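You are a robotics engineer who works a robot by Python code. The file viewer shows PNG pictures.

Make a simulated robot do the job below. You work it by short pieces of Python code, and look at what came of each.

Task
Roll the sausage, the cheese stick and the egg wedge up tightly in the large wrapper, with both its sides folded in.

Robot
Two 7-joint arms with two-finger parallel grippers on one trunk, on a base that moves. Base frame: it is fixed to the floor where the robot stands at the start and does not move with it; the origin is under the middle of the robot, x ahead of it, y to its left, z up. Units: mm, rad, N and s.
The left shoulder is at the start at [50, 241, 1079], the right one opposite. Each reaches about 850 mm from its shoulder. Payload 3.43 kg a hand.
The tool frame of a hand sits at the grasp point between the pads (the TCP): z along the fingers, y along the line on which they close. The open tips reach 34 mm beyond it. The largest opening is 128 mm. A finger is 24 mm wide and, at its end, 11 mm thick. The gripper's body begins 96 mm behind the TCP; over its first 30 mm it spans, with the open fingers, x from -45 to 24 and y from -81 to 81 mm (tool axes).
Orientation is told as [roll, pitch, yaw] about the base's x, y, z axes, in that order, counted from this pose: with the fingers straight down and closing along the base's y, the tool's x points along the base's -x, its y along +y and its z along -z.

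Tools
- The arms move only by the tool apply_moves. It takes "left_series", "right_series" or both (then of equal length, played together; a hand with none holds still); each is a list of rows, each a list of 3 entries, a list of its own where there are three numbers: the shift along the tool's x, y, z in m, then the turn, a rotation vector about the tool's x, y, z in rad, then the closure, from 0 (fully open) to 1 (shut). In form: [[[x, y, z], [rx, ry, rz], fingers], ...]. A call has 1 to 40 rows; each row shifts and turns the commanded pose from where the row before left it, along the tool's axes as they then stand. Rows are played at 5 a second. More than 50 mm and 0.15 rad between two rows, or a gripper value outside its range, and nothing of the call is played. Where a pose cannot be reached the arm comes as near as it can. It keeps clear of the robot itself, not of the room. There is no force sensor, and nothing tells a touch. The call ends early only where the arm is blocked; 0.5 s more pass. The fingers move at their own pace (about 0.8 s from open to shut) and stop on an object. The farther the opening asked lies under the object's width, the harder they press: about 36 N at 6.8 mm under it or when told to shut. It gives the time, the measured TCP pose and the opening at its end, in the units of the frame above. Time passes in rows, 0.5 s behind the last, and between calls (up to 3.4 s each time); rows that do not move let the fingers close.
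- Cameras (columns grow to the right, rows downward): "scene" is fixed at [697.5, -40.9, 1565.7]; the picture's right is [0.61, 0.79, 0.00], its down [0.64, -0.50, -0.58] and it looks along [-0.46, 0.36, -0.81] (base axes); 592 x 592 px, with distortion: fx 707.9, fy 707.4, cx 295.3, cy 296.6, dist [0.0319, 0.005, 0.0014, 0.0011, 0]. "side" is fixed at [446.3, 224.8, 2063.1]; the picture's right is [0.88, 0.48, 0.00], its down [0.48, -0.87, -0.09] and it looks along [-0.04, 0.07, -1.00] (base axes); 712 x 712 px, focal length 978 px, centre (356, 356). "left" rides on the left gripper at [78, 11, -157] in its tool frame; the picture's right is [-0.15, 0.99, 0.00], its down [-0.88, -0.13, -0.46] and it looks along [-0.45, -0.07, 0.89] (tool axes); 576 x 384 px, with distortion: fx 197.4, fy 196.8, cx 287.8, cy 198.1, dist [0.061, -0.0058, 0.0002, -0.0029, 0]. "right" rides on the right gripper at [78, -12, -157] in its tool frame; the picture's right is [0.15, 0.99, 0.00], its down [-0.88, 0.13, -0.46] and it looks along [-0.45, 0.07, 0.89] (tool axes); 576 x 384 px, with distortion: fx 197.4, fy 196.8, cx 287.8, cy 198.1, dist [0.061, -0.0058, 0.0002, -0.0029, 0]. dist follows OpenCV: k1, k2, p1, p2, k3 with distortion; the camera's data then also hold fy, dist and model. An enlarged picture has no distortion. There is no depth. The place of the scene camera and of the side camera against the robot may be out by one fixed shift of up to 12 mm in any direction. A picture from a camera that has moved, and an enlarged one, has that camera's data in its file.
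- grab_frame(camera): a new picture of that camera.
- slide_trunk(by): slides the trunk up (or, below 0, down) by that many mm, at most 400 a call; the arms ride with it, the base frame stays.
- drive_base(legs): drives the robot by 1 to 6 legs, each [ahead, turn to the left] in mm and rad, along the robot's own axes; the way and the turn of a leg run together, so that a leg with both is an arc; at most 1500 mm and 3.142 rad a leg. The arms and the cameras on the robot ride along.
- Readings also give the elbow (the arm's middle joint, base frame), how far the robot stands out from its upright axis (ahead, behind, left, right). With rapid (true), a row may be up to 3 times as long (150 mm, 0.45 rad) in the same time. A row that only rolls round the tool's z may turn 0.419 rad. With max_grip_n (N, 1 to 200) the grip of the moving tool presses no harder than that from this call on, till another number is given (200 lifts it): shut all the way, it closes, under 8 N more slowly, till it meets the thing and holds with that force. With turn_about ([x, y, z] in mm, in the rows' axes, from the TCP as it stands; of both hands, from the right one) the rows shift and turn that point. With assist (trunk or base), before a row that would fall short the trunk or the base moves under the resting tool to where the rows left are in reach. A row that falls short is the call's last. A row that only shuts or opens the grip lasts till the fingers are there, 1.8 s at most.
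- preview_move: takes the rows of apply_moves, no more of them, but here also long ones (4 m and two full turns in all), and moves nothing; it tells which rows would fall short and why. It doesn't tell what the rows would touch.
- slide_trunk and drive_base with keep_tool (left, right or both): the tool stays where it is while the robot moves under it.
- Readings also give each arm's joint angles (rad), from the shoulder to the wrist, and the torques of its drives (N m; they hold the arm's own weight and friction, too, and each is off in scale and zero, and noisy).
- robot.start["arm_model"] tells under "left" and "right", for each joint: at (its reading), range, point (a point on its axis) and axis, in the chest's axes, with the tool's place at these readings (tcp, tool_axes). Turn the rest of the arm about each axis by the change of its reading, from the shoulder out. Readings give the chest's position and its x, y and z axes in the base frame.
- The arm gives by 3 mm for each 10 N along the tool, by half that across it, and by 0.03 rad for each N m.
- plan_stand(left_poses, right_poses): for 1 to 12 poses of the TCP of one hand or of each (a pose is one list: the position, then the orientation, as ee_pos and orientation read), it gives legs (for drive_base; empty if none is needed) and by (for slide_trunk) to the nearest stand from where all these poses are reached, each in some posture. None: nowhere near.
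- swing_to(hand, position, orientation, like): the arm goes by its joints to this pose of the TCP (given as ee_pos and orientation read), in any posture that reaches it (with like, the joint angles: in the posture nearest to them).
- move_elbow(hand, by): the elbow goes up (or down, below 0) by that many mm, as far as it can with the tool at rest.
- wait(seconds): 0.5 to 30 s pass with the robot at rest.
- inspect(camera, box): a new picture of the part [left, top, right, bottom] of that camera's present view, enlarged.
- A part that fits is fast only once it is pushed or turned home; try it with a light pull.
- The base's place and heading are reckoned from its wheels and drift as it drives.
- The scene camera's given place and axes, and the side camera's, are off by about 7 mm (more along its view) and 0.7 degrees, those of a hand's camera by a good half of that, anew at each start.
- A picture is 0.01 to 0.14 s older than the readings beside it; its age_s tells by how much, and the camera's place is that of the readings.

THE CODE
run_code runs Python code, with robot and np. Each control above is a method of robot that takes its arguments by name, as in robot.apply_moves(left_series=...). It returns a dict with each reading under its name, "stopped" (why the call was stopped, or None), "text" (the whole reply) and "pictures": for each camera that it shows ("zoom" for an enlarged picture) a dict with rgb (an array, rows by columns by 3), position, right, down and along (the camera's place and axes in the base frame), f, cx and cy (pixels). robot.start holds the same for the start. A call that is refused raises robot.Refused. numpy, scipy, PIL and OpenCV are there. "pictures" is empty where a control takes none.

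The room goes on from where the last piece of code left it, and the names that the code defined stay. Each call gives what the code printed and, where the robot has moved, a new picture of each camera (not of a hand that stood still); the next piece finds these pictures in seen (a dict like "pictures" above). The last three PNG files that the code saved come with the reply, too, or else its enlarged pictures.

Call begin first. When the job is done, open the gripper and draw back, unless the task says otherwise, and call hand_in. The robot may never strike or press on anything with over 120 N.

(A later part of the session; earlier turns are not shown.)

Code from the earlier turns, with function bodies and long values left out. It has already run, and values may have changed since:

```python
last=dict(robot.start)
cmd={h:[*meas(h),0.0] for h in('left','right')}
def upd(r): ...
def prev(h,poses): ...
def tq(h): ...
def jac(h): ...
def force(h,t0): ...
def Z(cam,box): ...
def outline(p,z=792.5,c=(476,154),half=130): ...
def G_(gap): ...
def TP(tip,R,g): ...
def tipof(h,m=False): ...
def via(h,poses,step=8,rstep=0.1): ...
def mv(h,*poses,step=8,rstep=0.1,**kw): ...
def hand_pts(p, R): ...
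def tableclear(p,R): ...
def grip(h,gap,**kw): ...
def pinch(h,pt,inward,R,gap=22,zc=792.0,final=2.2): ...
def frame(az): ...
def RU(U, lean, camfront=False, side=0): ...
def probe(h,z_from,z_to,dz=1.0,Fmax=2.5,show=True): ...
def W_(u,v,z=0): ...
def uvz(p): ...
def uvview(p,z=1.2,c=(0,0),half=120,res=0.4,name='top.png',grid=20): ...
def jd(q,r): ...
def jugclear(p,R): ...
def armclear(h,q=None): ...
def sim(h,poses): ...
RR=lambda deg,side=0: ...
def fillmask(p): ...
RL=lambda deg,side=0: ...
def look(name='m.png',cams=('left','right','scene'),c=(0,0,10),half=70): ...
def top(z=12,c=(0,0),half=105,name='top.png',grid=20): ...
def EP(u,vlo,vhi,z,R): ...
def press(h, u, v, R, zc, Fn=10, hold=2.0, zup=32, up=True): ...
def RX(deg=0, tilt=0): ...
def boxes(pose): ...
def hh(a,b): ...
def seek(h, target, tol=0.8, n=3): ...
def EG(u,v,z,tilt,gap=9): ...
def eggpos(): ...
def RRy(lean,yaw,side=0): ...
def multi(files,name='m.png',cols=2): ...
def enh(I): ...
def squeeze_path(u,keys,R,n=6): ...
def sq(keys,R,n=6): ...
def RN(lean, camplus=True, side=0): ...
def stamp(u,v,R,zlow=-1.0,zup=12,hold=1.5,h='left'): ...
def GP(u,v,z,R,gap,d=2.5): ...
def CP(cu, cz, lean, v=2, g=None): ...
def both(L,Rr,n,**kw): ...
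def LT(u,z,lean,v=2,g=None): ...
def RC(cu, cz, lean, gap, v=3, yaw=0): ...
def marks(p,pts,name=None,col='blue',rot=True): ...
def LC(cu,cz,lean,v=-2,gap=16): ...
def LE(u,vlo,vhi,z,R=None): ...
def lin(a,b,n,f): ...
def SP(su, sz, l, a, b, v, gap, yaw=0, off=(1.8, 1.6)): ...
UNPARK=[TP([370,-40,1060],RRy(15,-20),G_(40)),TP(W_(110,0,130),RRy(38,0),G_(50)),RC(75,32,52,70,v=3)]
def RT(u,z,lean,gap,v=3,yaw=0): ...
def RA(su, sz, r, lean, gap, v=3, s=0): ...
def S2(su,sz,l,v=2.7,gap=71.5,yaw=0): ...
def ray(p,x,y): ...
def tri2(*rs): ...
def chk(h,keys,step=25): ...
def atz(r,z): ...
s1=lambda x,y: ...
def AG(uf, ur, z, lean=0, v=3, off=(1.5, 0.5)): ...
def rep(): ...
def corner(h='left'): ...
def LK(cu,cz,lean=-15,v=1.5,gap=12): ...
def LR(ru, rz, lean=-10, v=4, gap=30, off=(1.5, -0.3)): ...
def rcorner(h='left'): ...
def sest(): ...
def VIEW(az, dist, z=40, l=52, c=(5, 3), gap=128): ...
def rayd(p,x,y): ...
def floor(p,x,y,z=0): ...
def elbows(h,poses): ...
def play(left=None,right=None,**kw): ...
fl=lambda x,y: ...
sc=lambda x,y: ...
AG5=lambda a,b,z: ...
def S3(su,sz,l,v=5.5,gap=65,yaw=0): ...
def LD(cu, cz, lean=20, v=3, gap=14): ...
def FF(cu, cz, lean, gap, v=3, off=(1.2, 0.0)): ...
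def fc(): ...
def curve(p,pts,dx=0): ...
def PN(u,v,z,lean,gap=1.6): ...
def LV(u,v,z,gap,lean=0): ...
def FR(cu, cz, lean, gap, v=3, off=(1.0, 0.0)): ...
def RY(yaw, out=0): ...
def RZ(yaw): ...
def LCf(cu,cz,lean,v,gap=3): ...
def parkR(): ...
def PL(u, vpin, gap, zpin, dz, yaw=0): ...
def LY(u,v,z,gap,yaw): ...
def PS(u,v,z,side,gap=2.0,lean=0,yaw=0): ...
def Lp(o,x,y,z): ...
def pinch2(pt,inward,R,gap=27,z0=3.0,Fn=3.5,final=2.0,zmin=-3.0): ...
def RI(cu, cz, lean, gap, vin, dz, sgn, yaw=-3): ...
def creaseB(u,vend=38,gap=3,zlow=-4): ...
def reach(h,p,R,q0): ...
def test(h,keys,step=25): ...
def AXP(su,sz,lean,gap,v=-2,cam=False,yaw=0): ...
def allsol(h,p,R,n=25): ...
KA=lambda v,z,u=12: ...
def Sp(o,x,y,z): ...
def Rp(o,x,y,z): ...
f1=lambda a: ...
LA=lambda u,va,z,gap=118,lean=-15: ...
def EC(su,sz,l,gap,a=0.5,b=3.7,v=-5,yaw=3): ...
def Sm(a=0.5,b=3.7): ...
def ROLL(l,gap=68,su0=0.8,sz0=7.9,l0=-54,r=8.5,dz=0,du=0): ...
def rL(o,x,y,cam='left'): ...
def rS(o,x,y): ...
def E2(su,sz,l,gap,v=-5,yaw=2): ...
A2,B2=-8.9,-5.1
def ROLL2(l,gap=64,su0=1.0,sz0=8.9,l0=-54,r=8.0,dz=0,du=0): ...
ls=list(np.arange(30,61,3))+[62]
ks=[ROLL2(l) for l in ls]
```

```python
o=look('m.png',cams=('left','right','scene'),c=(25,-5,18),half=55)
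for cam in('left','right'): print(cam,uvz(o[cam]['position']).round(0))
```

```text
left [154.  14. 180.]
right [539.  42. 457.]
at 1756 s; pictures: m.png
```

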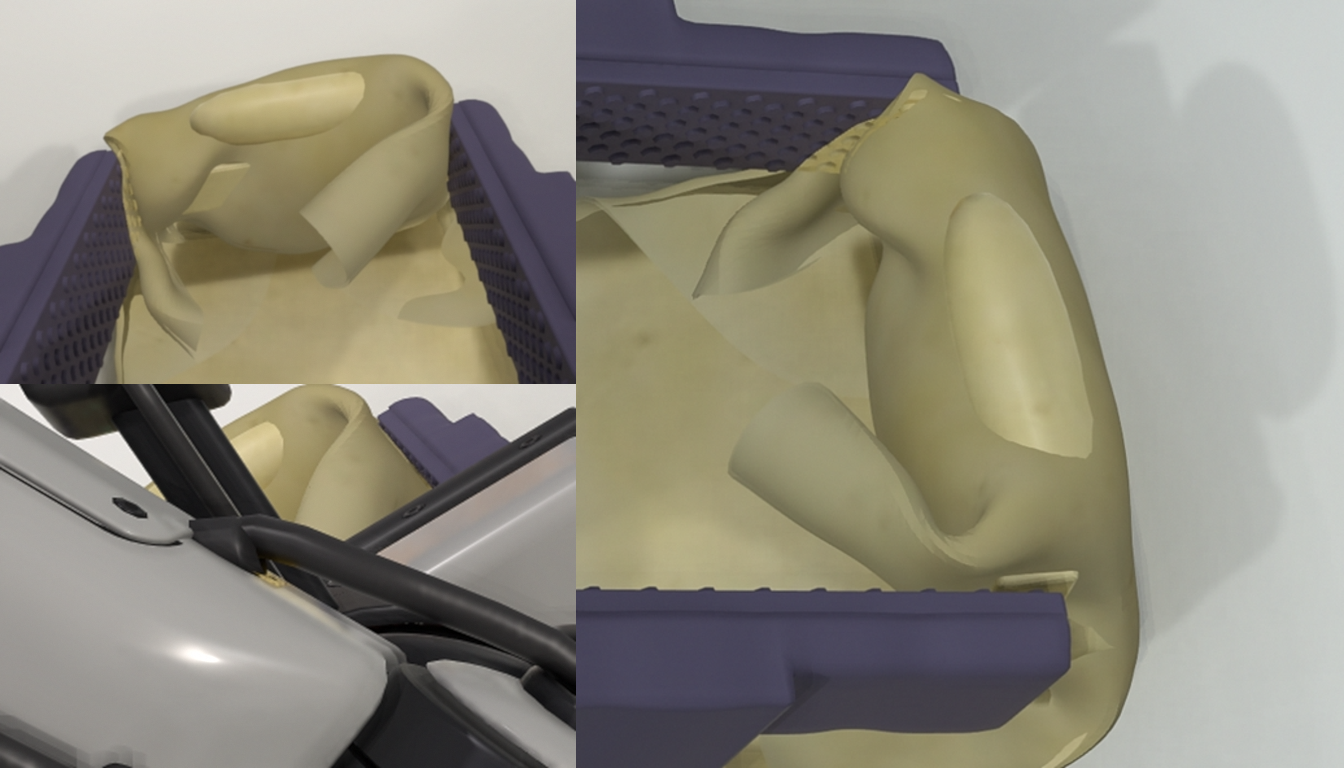

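```python
ks=[ROLL2(62-4*t,du=9*np.sin(t*np.pi/2),dz=-7.5*(1-np.cos(t*np.pi/2))) for t in np.linspace(0.125,1,8)]
print([round(tableclear(*k[:2])) for k in ks],min(jugclear(*k[:2]) for k in ks),sim('left',ks)[0])
t0=tq('left')
play(left=ks,quiet=True);Sm(A2,B2);print(force('left',t0).round(1))
o=look('m.png',cams=('left','scene'),c=(30,-5,18),half=60)
_=top(z=20,c=(30,-5),half=80,name='top.png',grid=20)
```

```text
[10, 11, 12, 12, 13, 13, 13, 13] 34.100924712380404 41
lean 58.4 S [26.8  7.3] v -4.8 gap 72.6 low corner [38.   6.1]
[-0.4 -0.2 -0.5]
at 1758 s; pictures: scene, left, side, m.png, top.png
```

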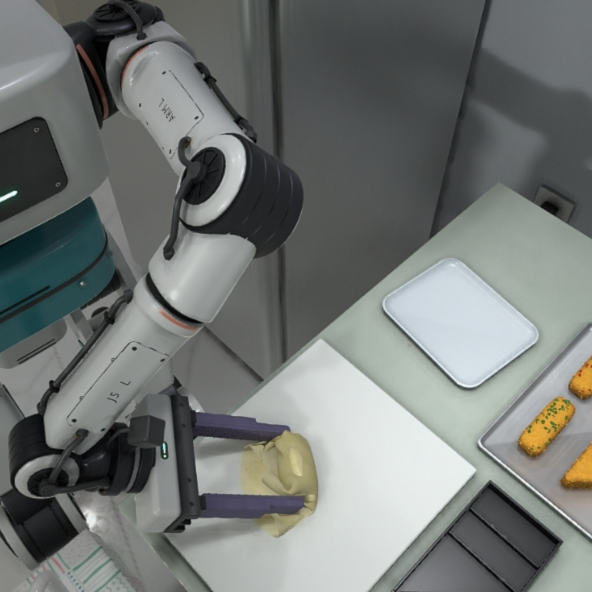

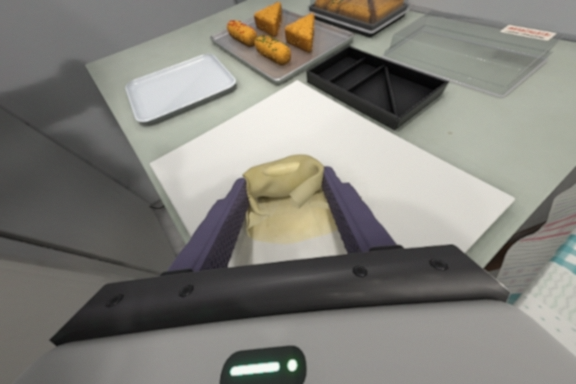

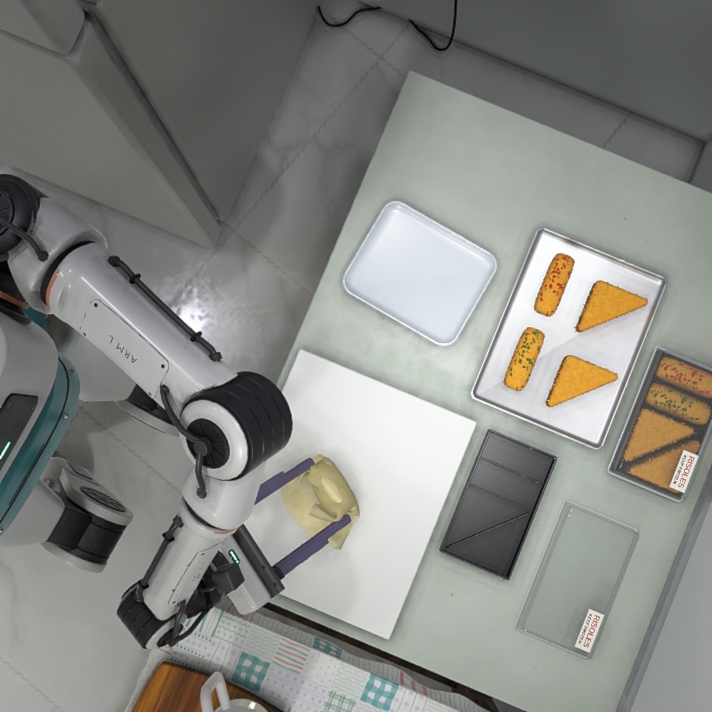

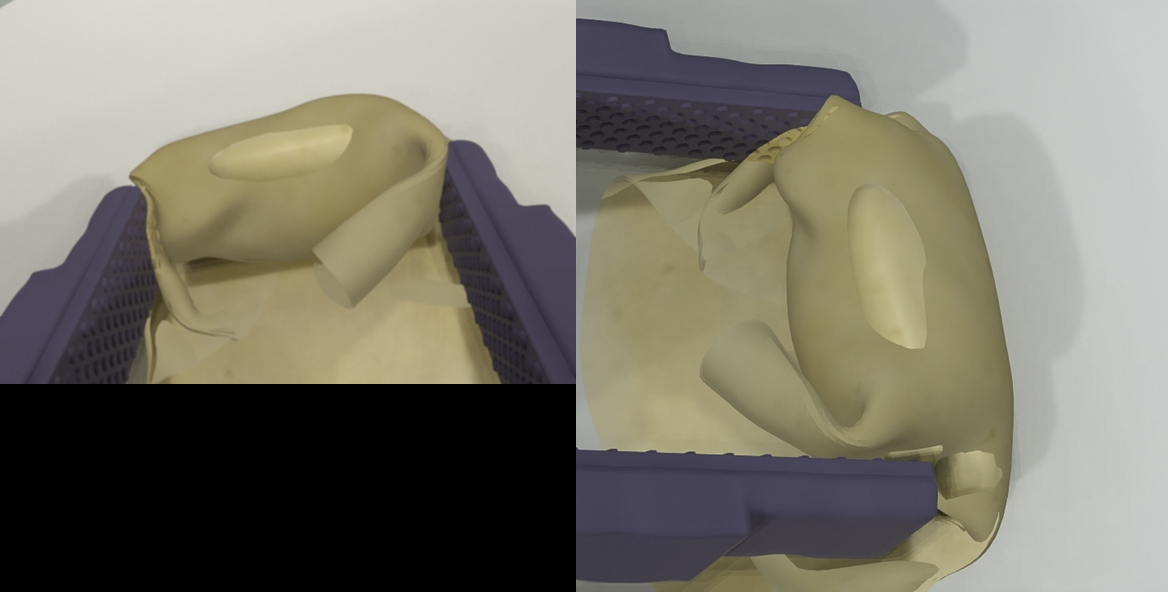

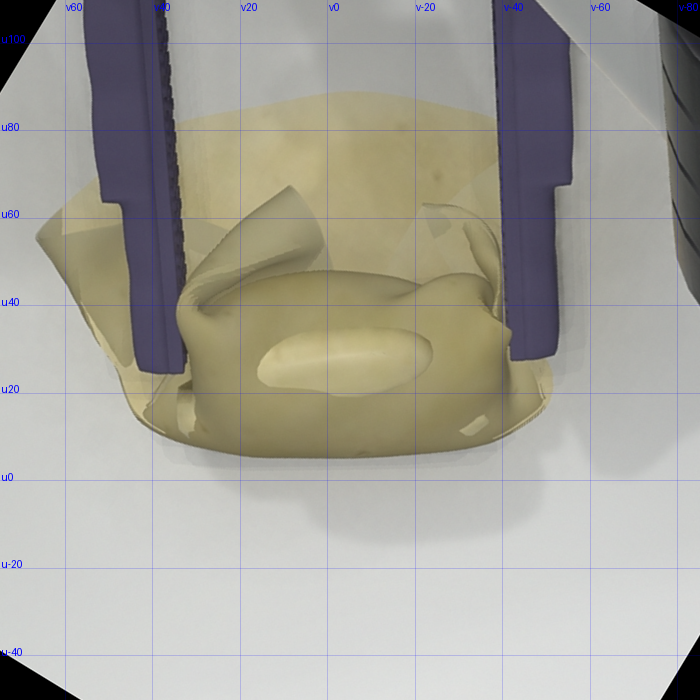

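```python
p,R,_g=cmd['left']
play(left=[(p,R,G_(g)) for g in(72,74,76,78,78,78)],quiet=True);upd(robot.wait(seconds=1));print(last['left_finger_gap'])
o=look('m0.png',cams=('left','scene'),c=(30,-5,18),half=60)
_=top(z=20,c=(30,-5),half=80,name='top.png',grid=20)
```

```text
77.4
at 1760 s; pictures: scene, left, side, m0.png, top.png
```

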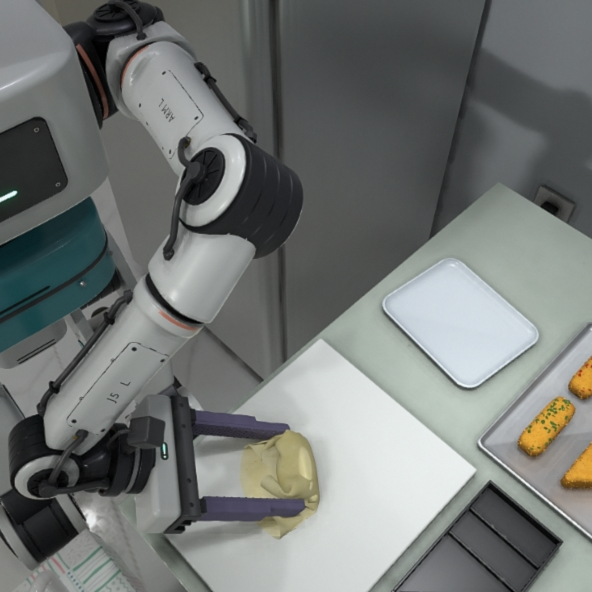

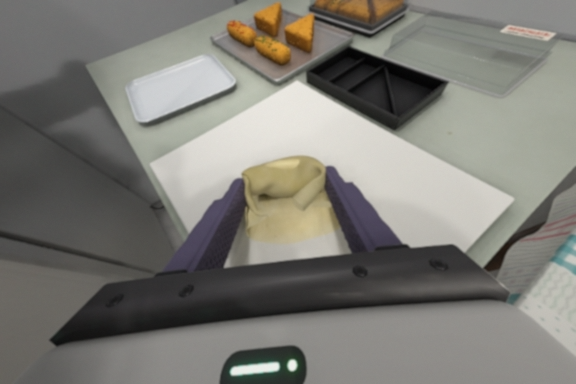

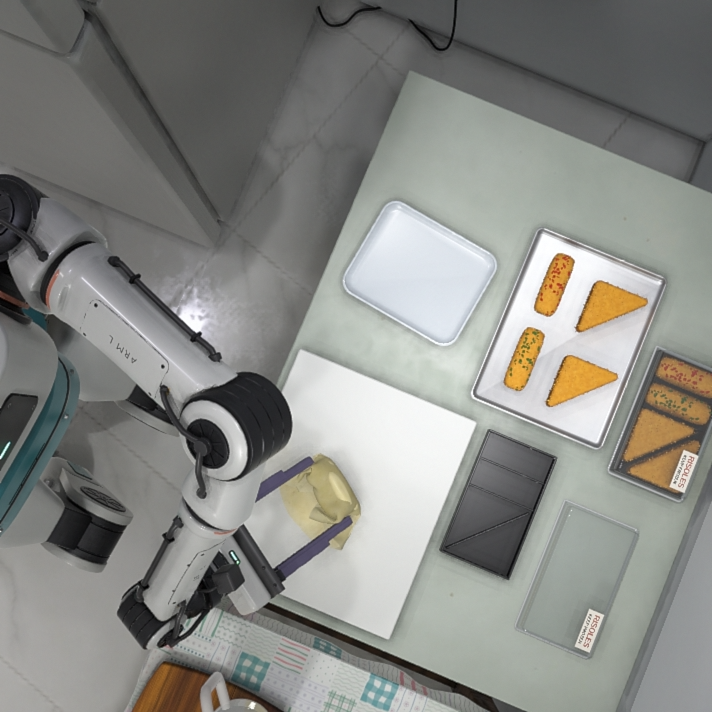

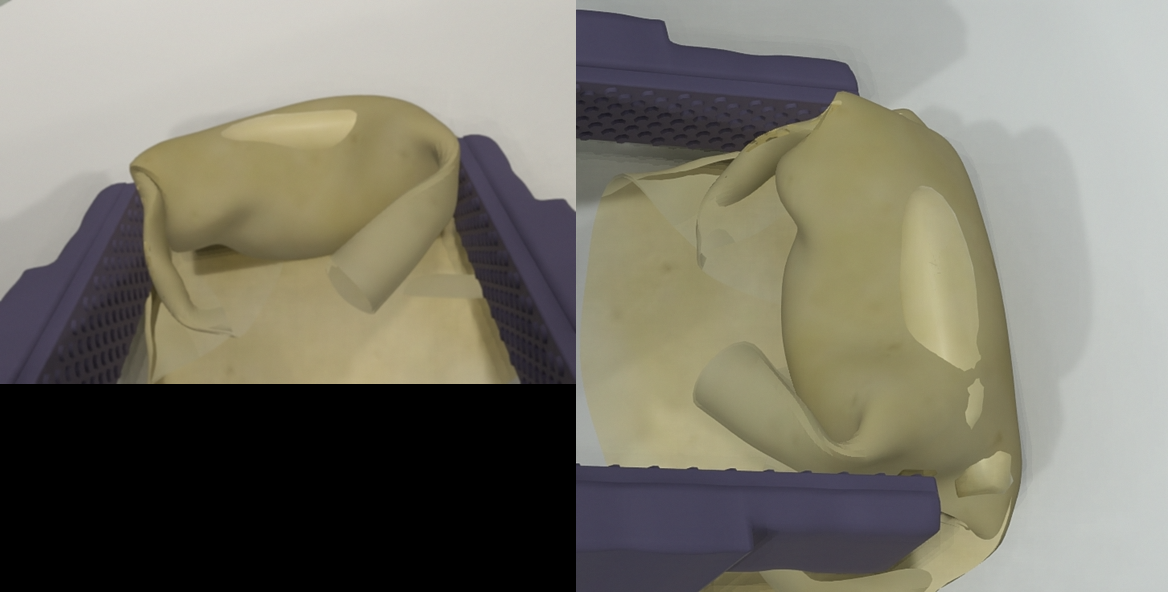

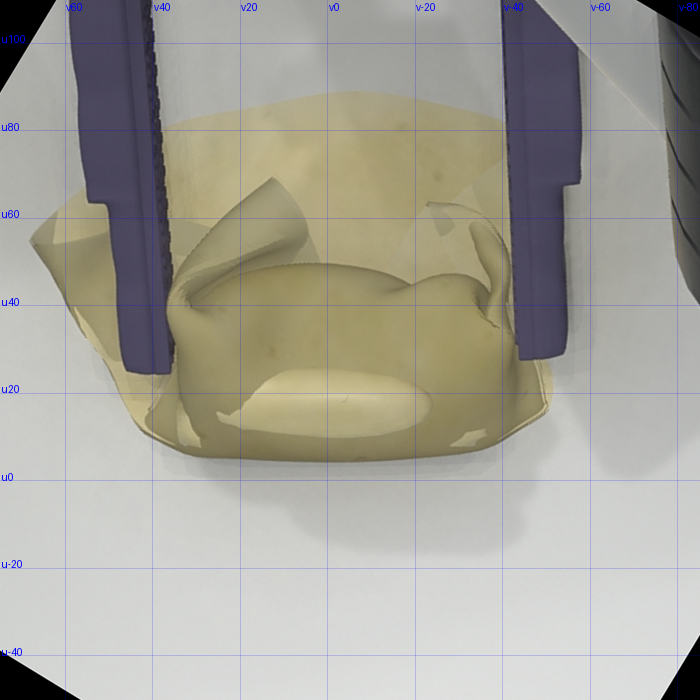

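```python
p,R,_g=cmd['left']
play(left=[(p+[0,0,0.5*i],R,G_(g)) for i,g in enumerate((81,83,85,87,87,87))],quiet=True);upd(robot.wait(seconds=1));print(last['left_finger_gap'])
o=look('m0.png',cams=('left','scene'),c=(30,-5,18),half=70)
_=top(z=20,c=(30,-5),half=80,name='top.png',grid=20)
```

```text
86.5
at 1763 s; pictures: scene, left, side, m0.png, top.png
```

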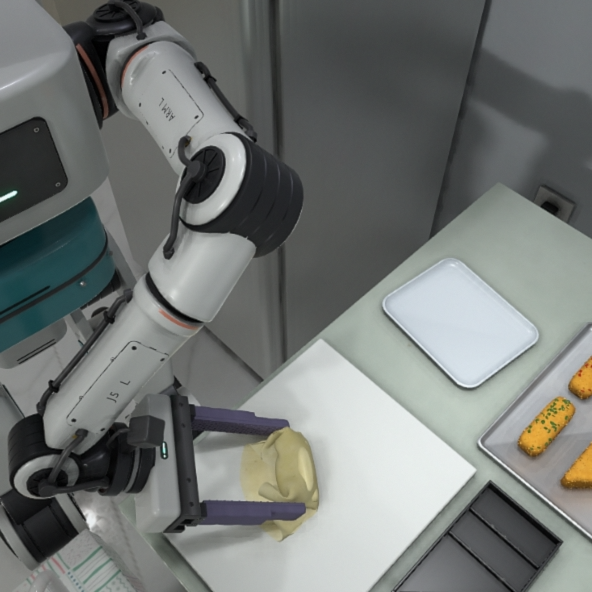

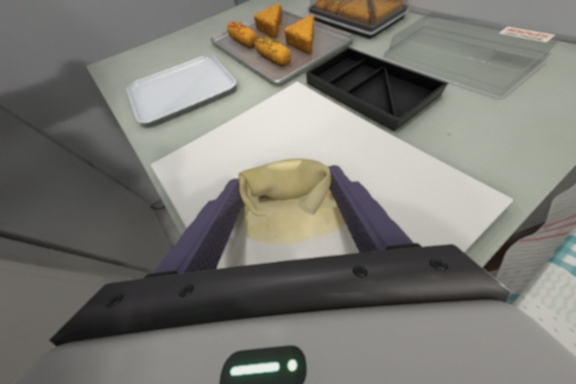

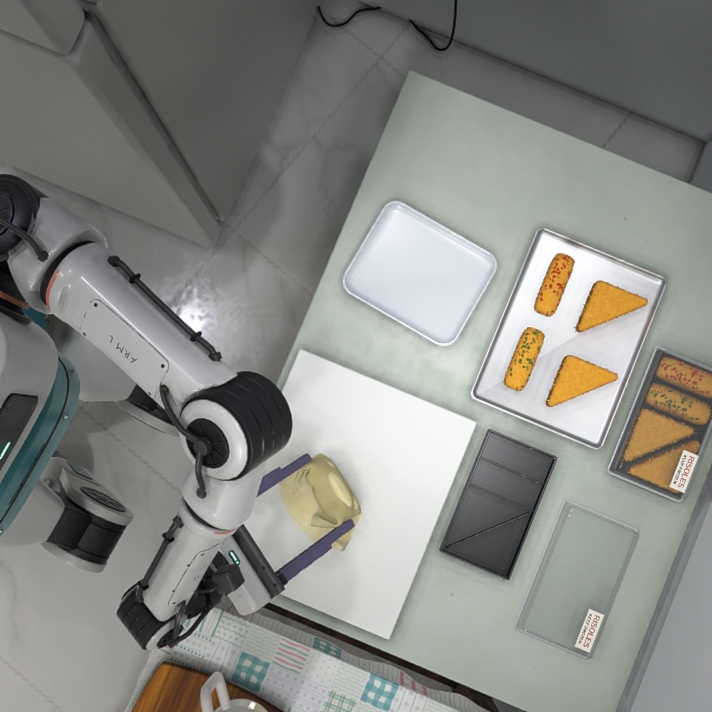

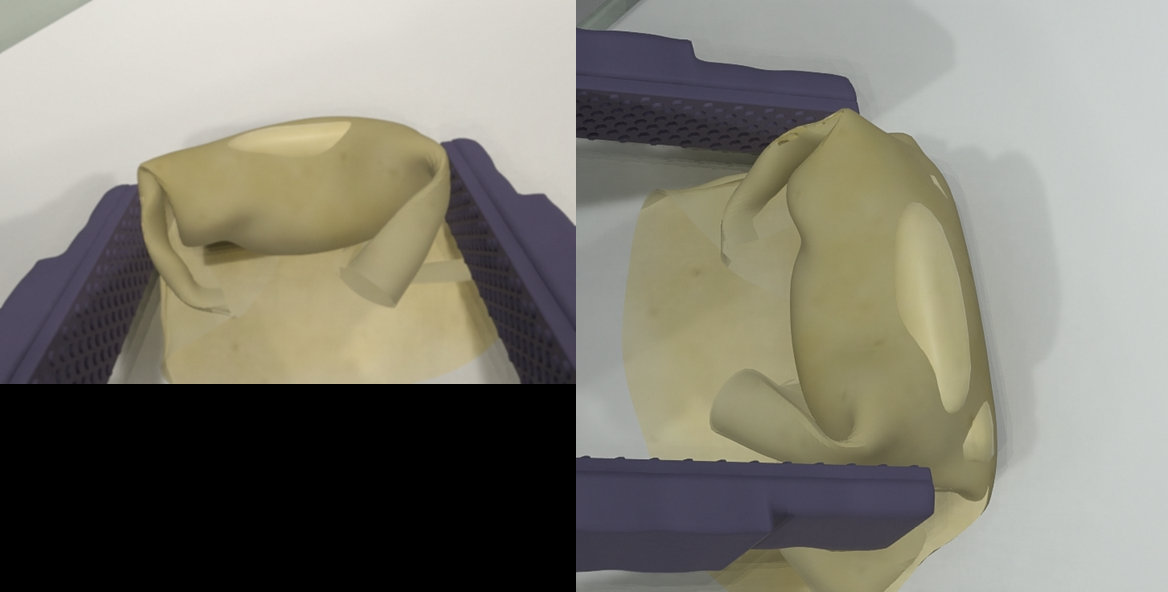

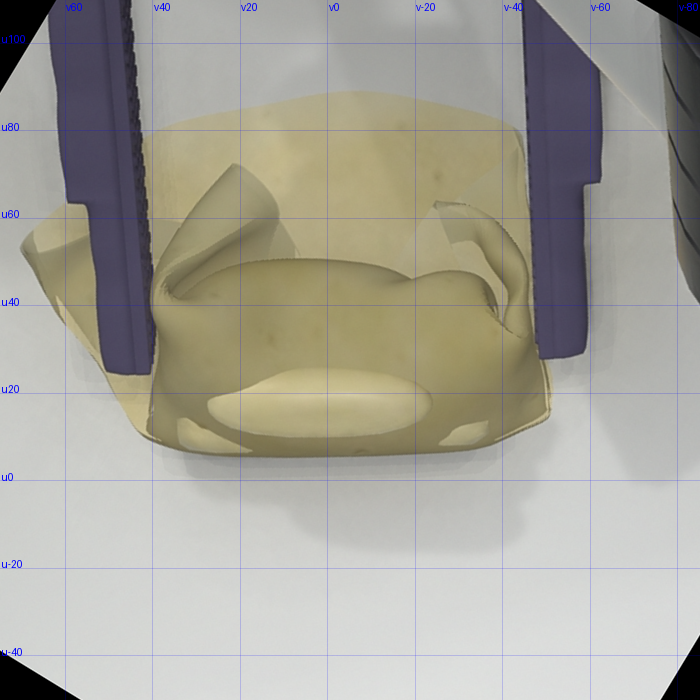

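```python
p,R,_g=cmd['left']
play(left=[(p+[0,0,0.5*i],R,G_(g)) for i,g in enumerate((90,93,96,98,98,98))],quiet=True);upd(robot.wait(seconds=1));print(last['left_finger_gap'])
o=look('m0.png',cams=('left','scene'),c=(35,-5,18),half=80)
_=top(z=20,c=(30,-5),half=80,name='top.png',grid=20)
```

```text
97.6
at 1766 s; pictures: scene, left, side, m0.png, top.png
```

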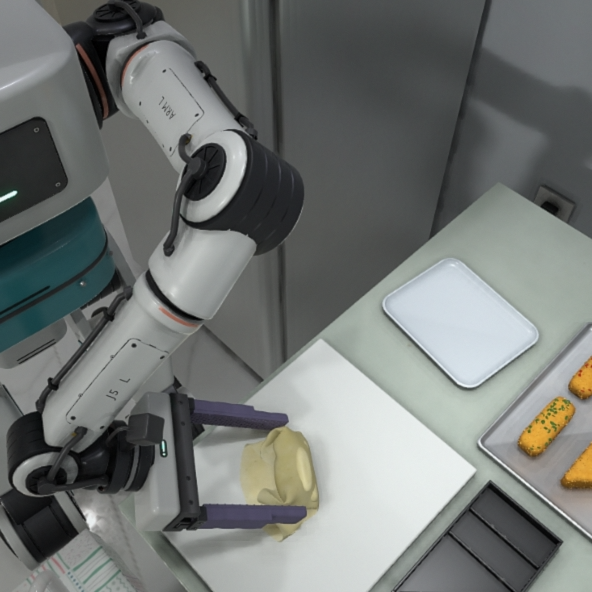

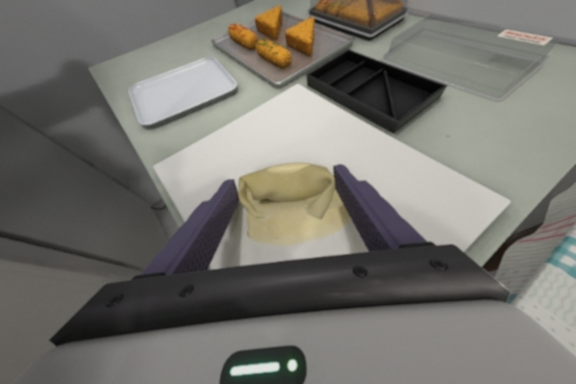

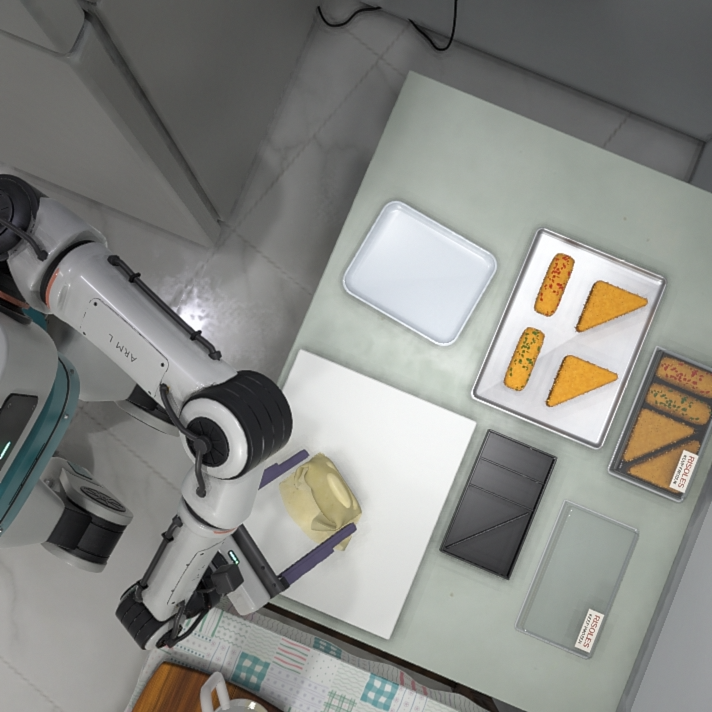

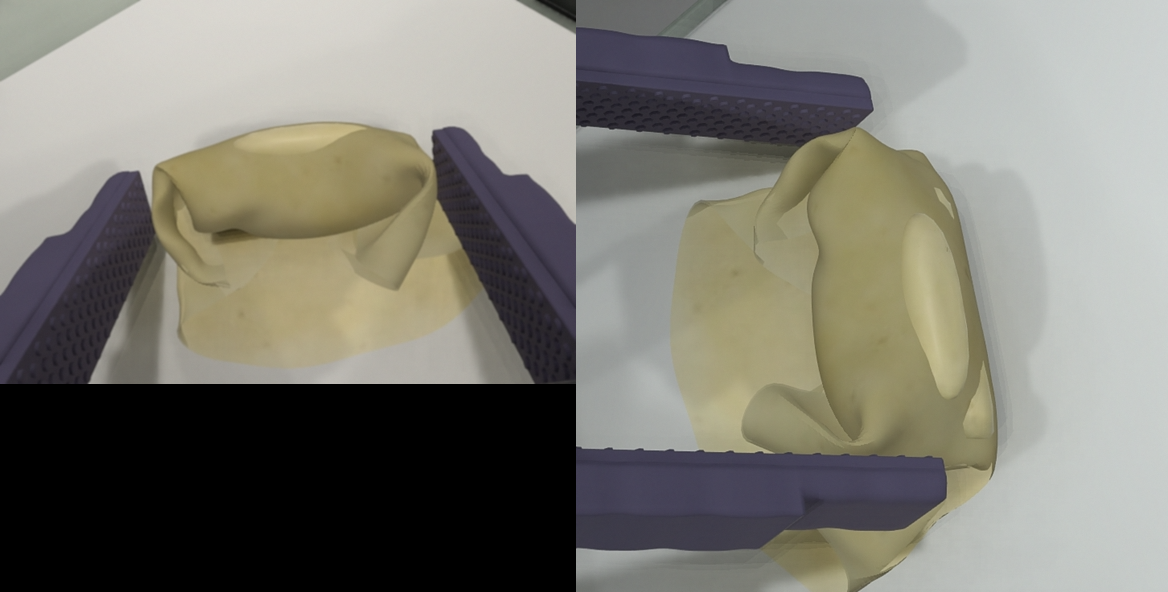

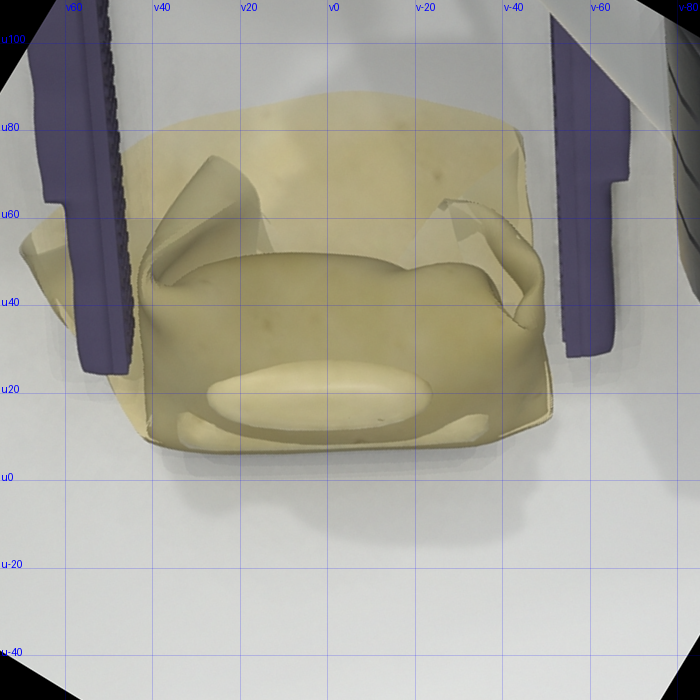

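```python
p,R,_g=cmd['left']
play(left=[(p+[0,0,3*i],R,G_(104)) for i in range(1,10)],quiet=True)
ps,c=chk('left',[PS(30,-5,75,0,104,45),PS(-10,-5,90,0,90,0),PS(-70,-5,75,0,80,-35)],step=15);print(c);play(left=ps,quiet=True)
o=look('m.png',cams=('left','scene'),c=(35,0,15),half=80)
_=top(z=15,c=(35,5),half=80,name='top.png',grid=20)
```

```text
(58, 136, 45, 68)
at 1772 s; pictures: scene, left, side, m.png, top.png
```

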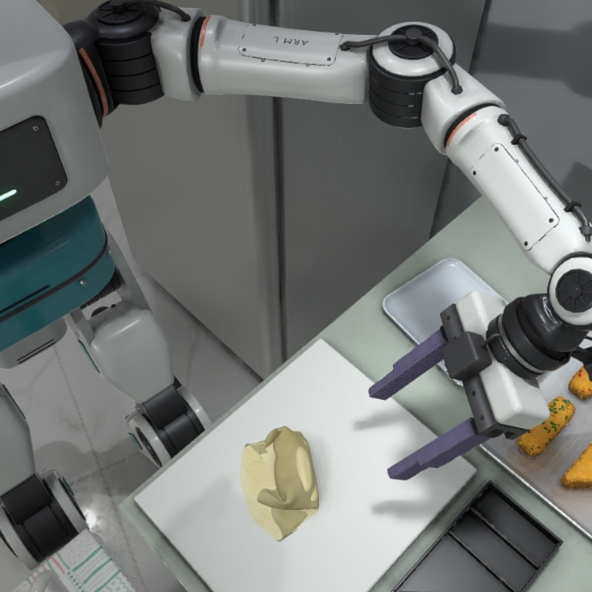

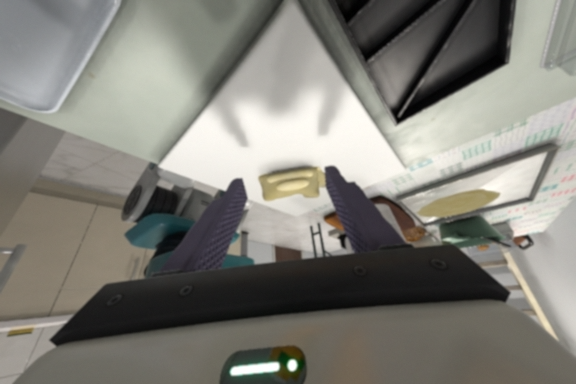

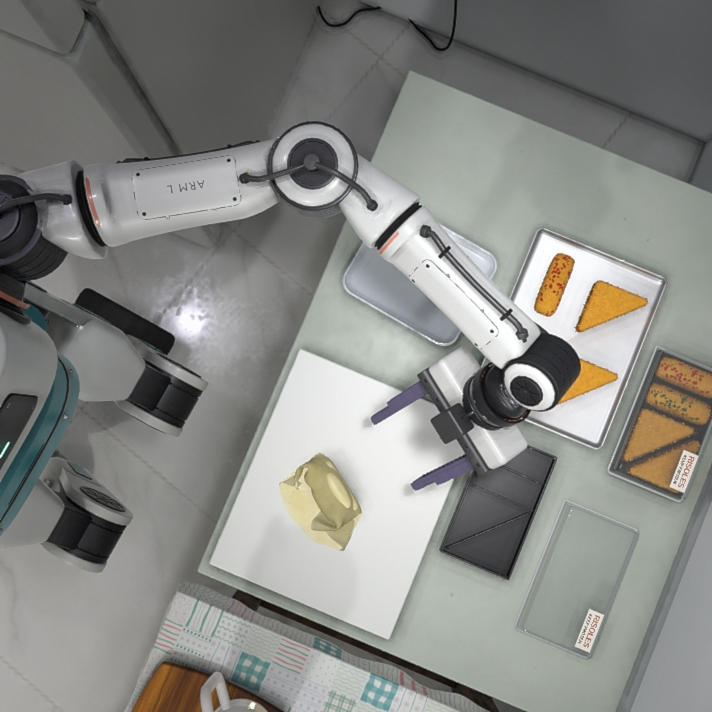

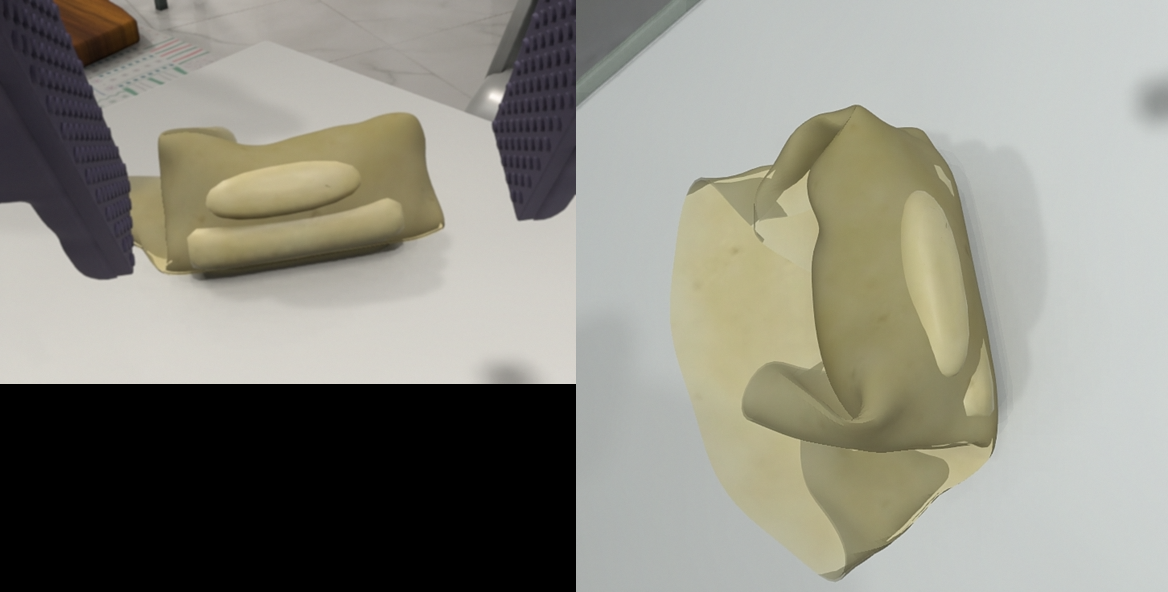

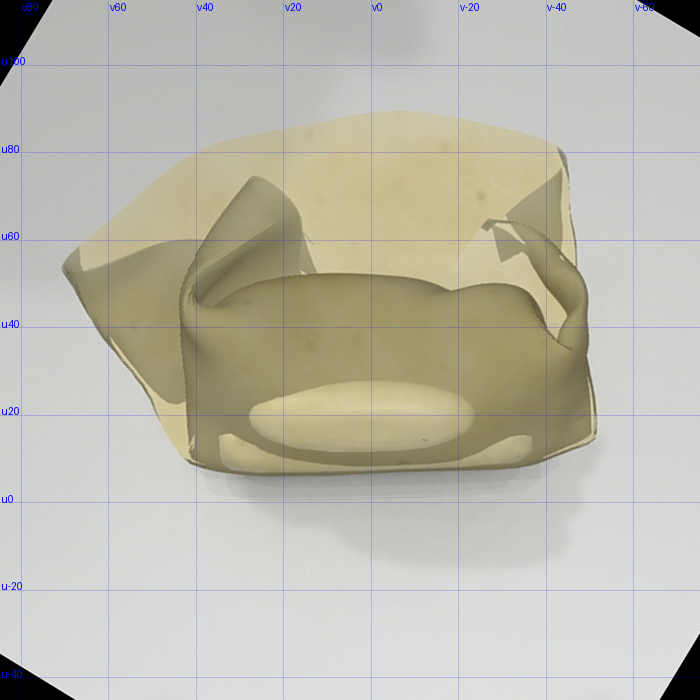

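```python
ps,c=chk('right',UNPARK[:2]+[RC(125,45,56,40,v=-3,yaw=-10),RC(112,22,60,60,v=-3,yaw=-6)],step=20);print(c)
assert c[0]>15 and c[1]>8 and c[2]>12
play(right=ps,quiet=True,max_grip_n=200)
o=look('m.png',c=(40,0,15),half=65)
```

```text
(95, 161, 31, 28)
at 1779 s; pictures: scene, right, side, m.png
```

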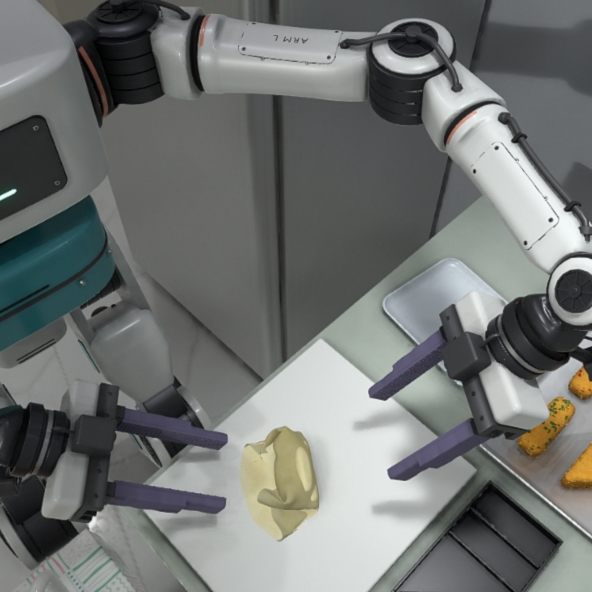

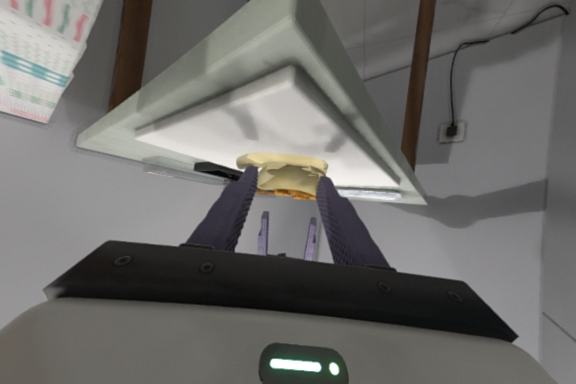

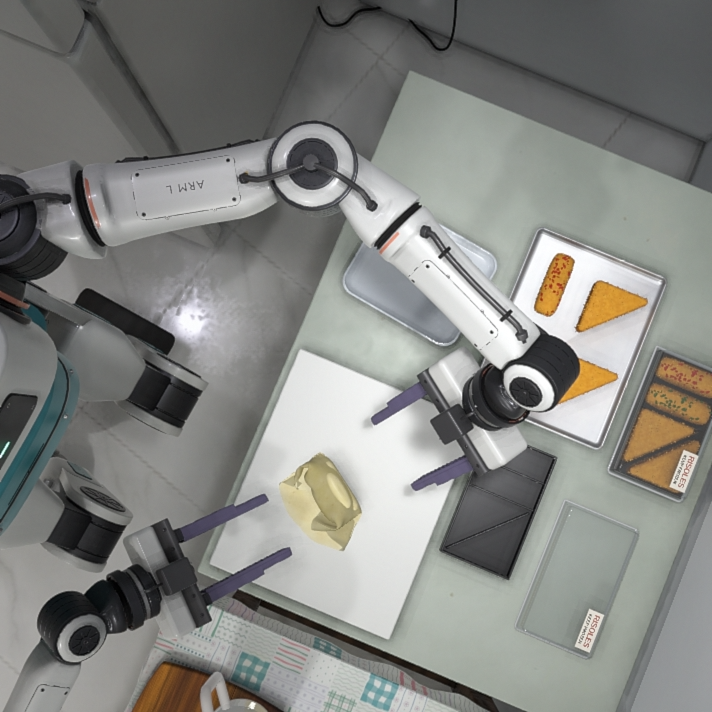

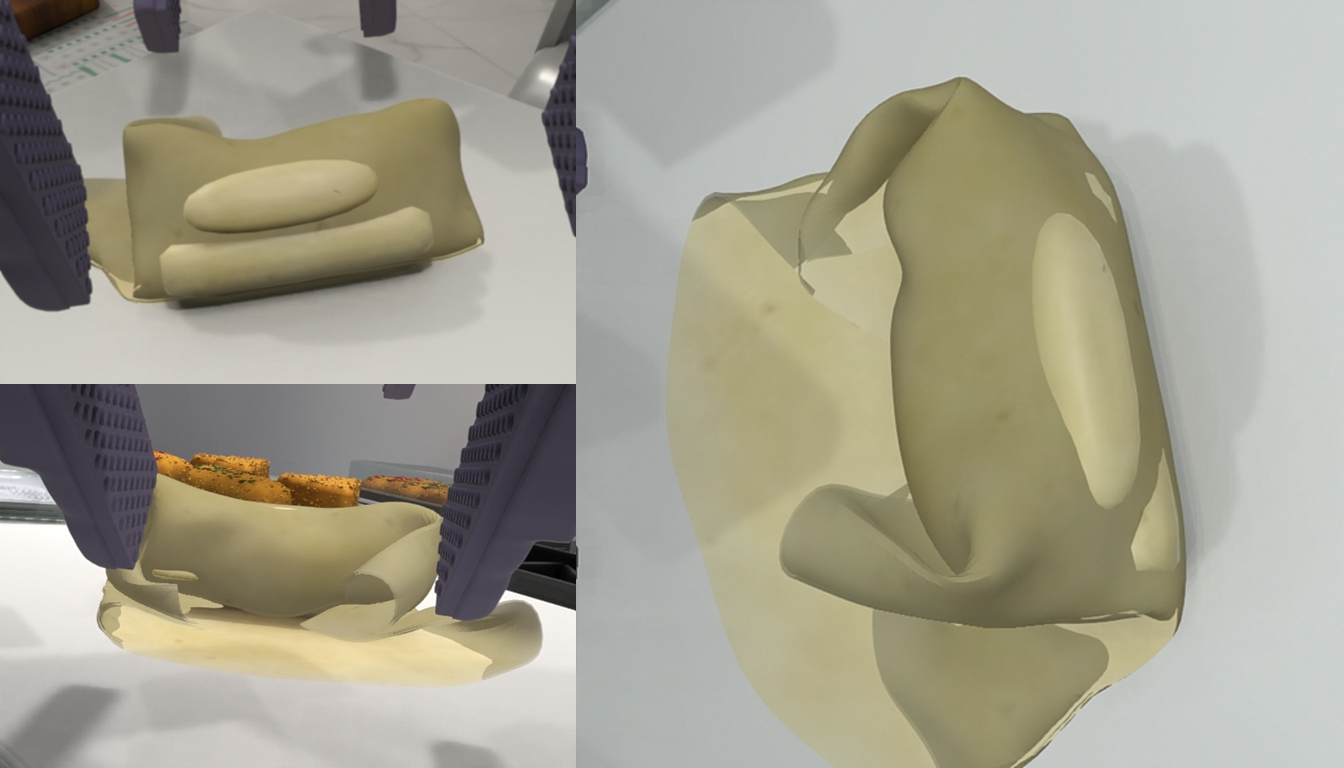

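```python
print('A corner',tri2(rL(o,440,101),rS(o,961,78)))
print('B corner',tri2(rL(o,128,126),rS(o,962,574),rL(o,436,518,'right')))
print('B ear tip',tri2(rS(o,785,565),rL(o,385,585,'right')),tri2(rS(o,825,486),rL(o,345,578,'right')))
print('A ear tip',tri2(rS(o,800,262),rL(o,178,592,'right')))
print('egg tips',tri2(rL(o,185,212),rS(o,1108,505)),tri2(rL(o,376,180),rS(o,1058,214)))
print('cheese A edge', [rL(o,x,575,'right') and atz(rL(o,x,575,'right'),z) for x in(155,195) for z in(8,12,16)])
print('top mid',[atz(rL(o,320,508,'right'),z) for z in(28,32,36)],[atz(rL(o,280,138),z) for z in(28,32,36)])
```

```text
A corner (array([ 33.7, -44.2,  40.3]), [0.6, 0.6])
B corner (array([45.5, 40.1, 37.7]), [1.1, 0.2, 1.0])
B ear tip (array([72.9, 25.8, 20.6]), [2.4, 2.4]) (array([65.2, 15. , 20.3]), [0.8, 0.8])
A ear tip (array([ 64.7, -27.6,  11.7]), [0.2, 0.2])
egg tips (array([19.4, 27.5, 24.9]), [0.1, 0.1]) (array([ 20. , -23.4,  26.6]), [0.3, 0.3])
cheese A edge [array([ 27. , -36.7,   8. ]), array([ 47.9, -35. ,  12. ]), array([ 68.8, -33.4,  16. ]), array([ 19.1, -25.4,   8. ]), array([ 40.6, -24.6,  12. ]), array([ 62.1, -23.8,  16. ])]
top mid [array([-31.2,  13.6,  28. ]), array([ 9. , 10.2, 32. ]), array([49.2,  6.9, 36. ])] [array([46.6, -0.2, 28. ]), array([39.4,  0. , 32. ]), array([32.2,  0.2, 36. ])]
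at 1779 s; pictures: none, as the robot has not moved
```

```python
mv('right',RC(100,14,60,13,v=-5,yaw=-4),RC(83,8,60,13,v=-5,yaw=-4),step=6,quiet=True)
t0=tq('right')
for z in(3,1,-0.6):
    mv('right',RC(83,z,60,13,v=-5,yaw=-4),step=2,quiet=True);print(z,(uvz(tipof('right',True))-uvz(tipof('right'))).round(1),force('right',t0).round(1))
for l in(-5,-8,-12): print(l,[round(hh(FF(55,z,l,56,-5),tuple(cmd['right']))) for z in(60,40,20,8)])
```

```text
3 [ 1.5 -1.1  3.4] [-0.7 -1.   0. ]
1 [2.4 0.3 4.3] [-2.  -2.5  0.2]
-0.6 [ 2.1 -1.5  3.7] [-0.3  0.4 -1. ]
-5 [37, 19, 3, 4]
-8 [37, 20, 3, 5]
-12 [38, 21, 4, 6]
at 1783 s; pictures: scene, right, side
```

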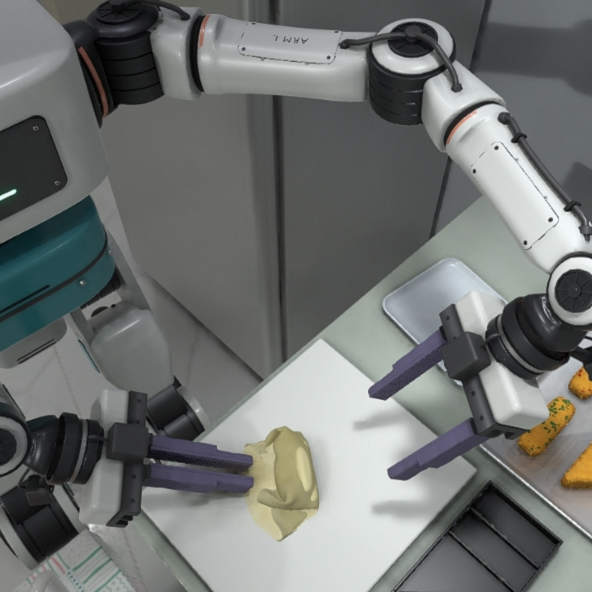

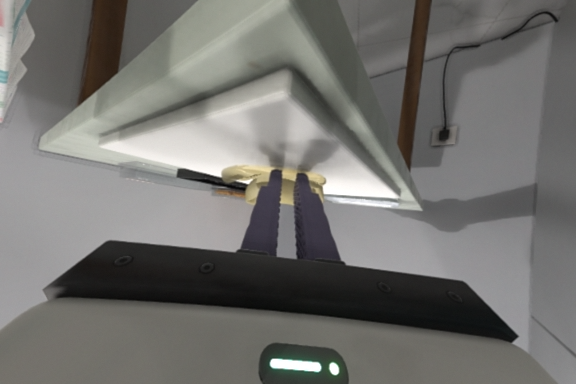

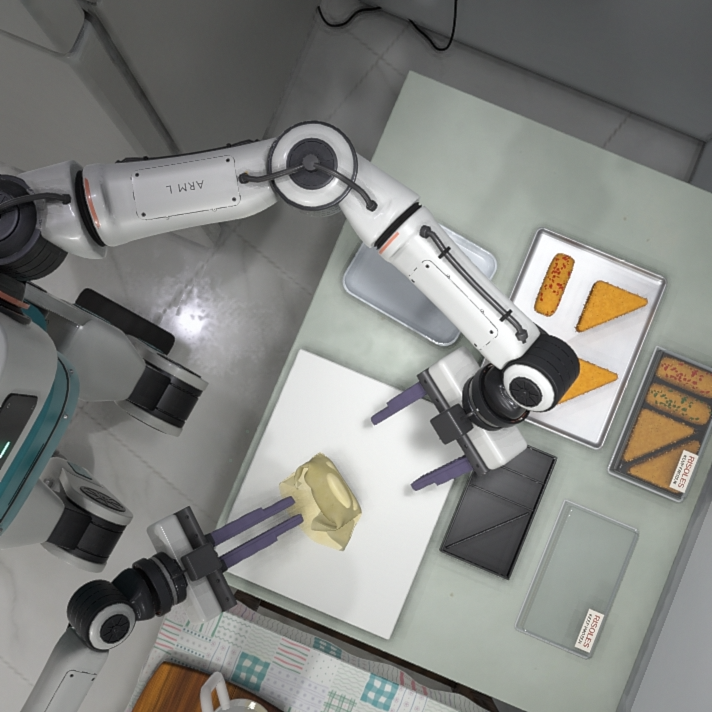

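```python
t0=tq('right')
for z in(-1.6,-2.4):
    mv('right',RC(83,z,60,13,v=-5,yaw=-4),step=2,quiet=True);print(z,(uvz(tipof('right',True))-uvz(tipof('right'))).round(1),force('right',t0).round(1))
ps,c=chk('left',[PN(-30,-5,85,-20,56),FF(53,52,-5,54,-5)],step=15);print(c)
play(left=ps,quiet=True,max_grip_n=3)
mv('left',FF(53,24,-5,54,-5),step=5,quiet=True)
mv('left',FF(53,7,-5,54,-5),step=3,quiet=True);fc()
o=look('m.png',c=(35,0,15),half=65)
```

```text
Traceback (most recent call last):
  File "code29", line 13, in mv
    def mv(h,*poses,step=8,rstep=0.1,**kw): return play(**{h:via(h,poses,step,rstep)},**kw)
                                                   ~~~~^^^^^^^^^^^^^^^^^^^^^^^^^^^^^^^^^^^^
  File "code219", line 7, in play
    return _play4(left=left,right=right,**kw)
  File "code79", line 23, in play
    return _play3(left=left,right=right,**kw)
  File "code30", line 20, in play
    if j<12 or t<5: raise RuntimeError(f'{h} clearance jug {j:.0f} table {t:.0f}')
                    ^^^^^^^^^^^^^^^^^^^^^^^^^^^^^^^^^^^^^^^^^^^^^^^^^^^^^^^^^^^^^^
RuntimeError: right clearance jug 30 table 5
at 1783 s; pictures: none, as the robot has not moved
```

```python
mv('right',RC(83.5,1.5,58,13,v=-5,yaw=-4),step=2,quiet=True)
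t0=tq('right')
for z in(0,-1.2,-2.0):
    mv('right',RC(83.5,z,58,13,v=-5,yaw=-4),step=2,quiet=True);F=force('right',t0);print(z,(uvz(tipof('right',True))-uvz(tipof('right'))).round(1),F.round(1))
    if F[2]<-3: break
ps,c=chk('left',[PN(-30,-5,85,-20,56),FF(53,52,-5,54,-5)],step=15);print(c)
play(left=ps,quiet=True,max_grip_n=3)
mv('left',FF(53,24,-5,54,-5),step=5,quiet=True)
mv('left',FF(53,7,-5,54,-5),step=3,quiet=True);fc()
o=look('m.png',c=(35,0,15),half=65)
```

```text
0 [ 1.8 -1.5  3.3] [ 0.3  0.3 -0.4]
-1.2 [ 0.7 -1.   3.7] [ 0.3 -0.1 -0.6]
-2.0 [ 0.5 -0.1  4.3] [ 0.3 -0.1 -1.1]
(254, 32, 160, 157)
lean -4.8 gap 54.8 front [56.  -3.7  8.6] rear [ 1.4 -3.7  4. ]
at 1793 s; pictures: scene, left, side, m.png
```

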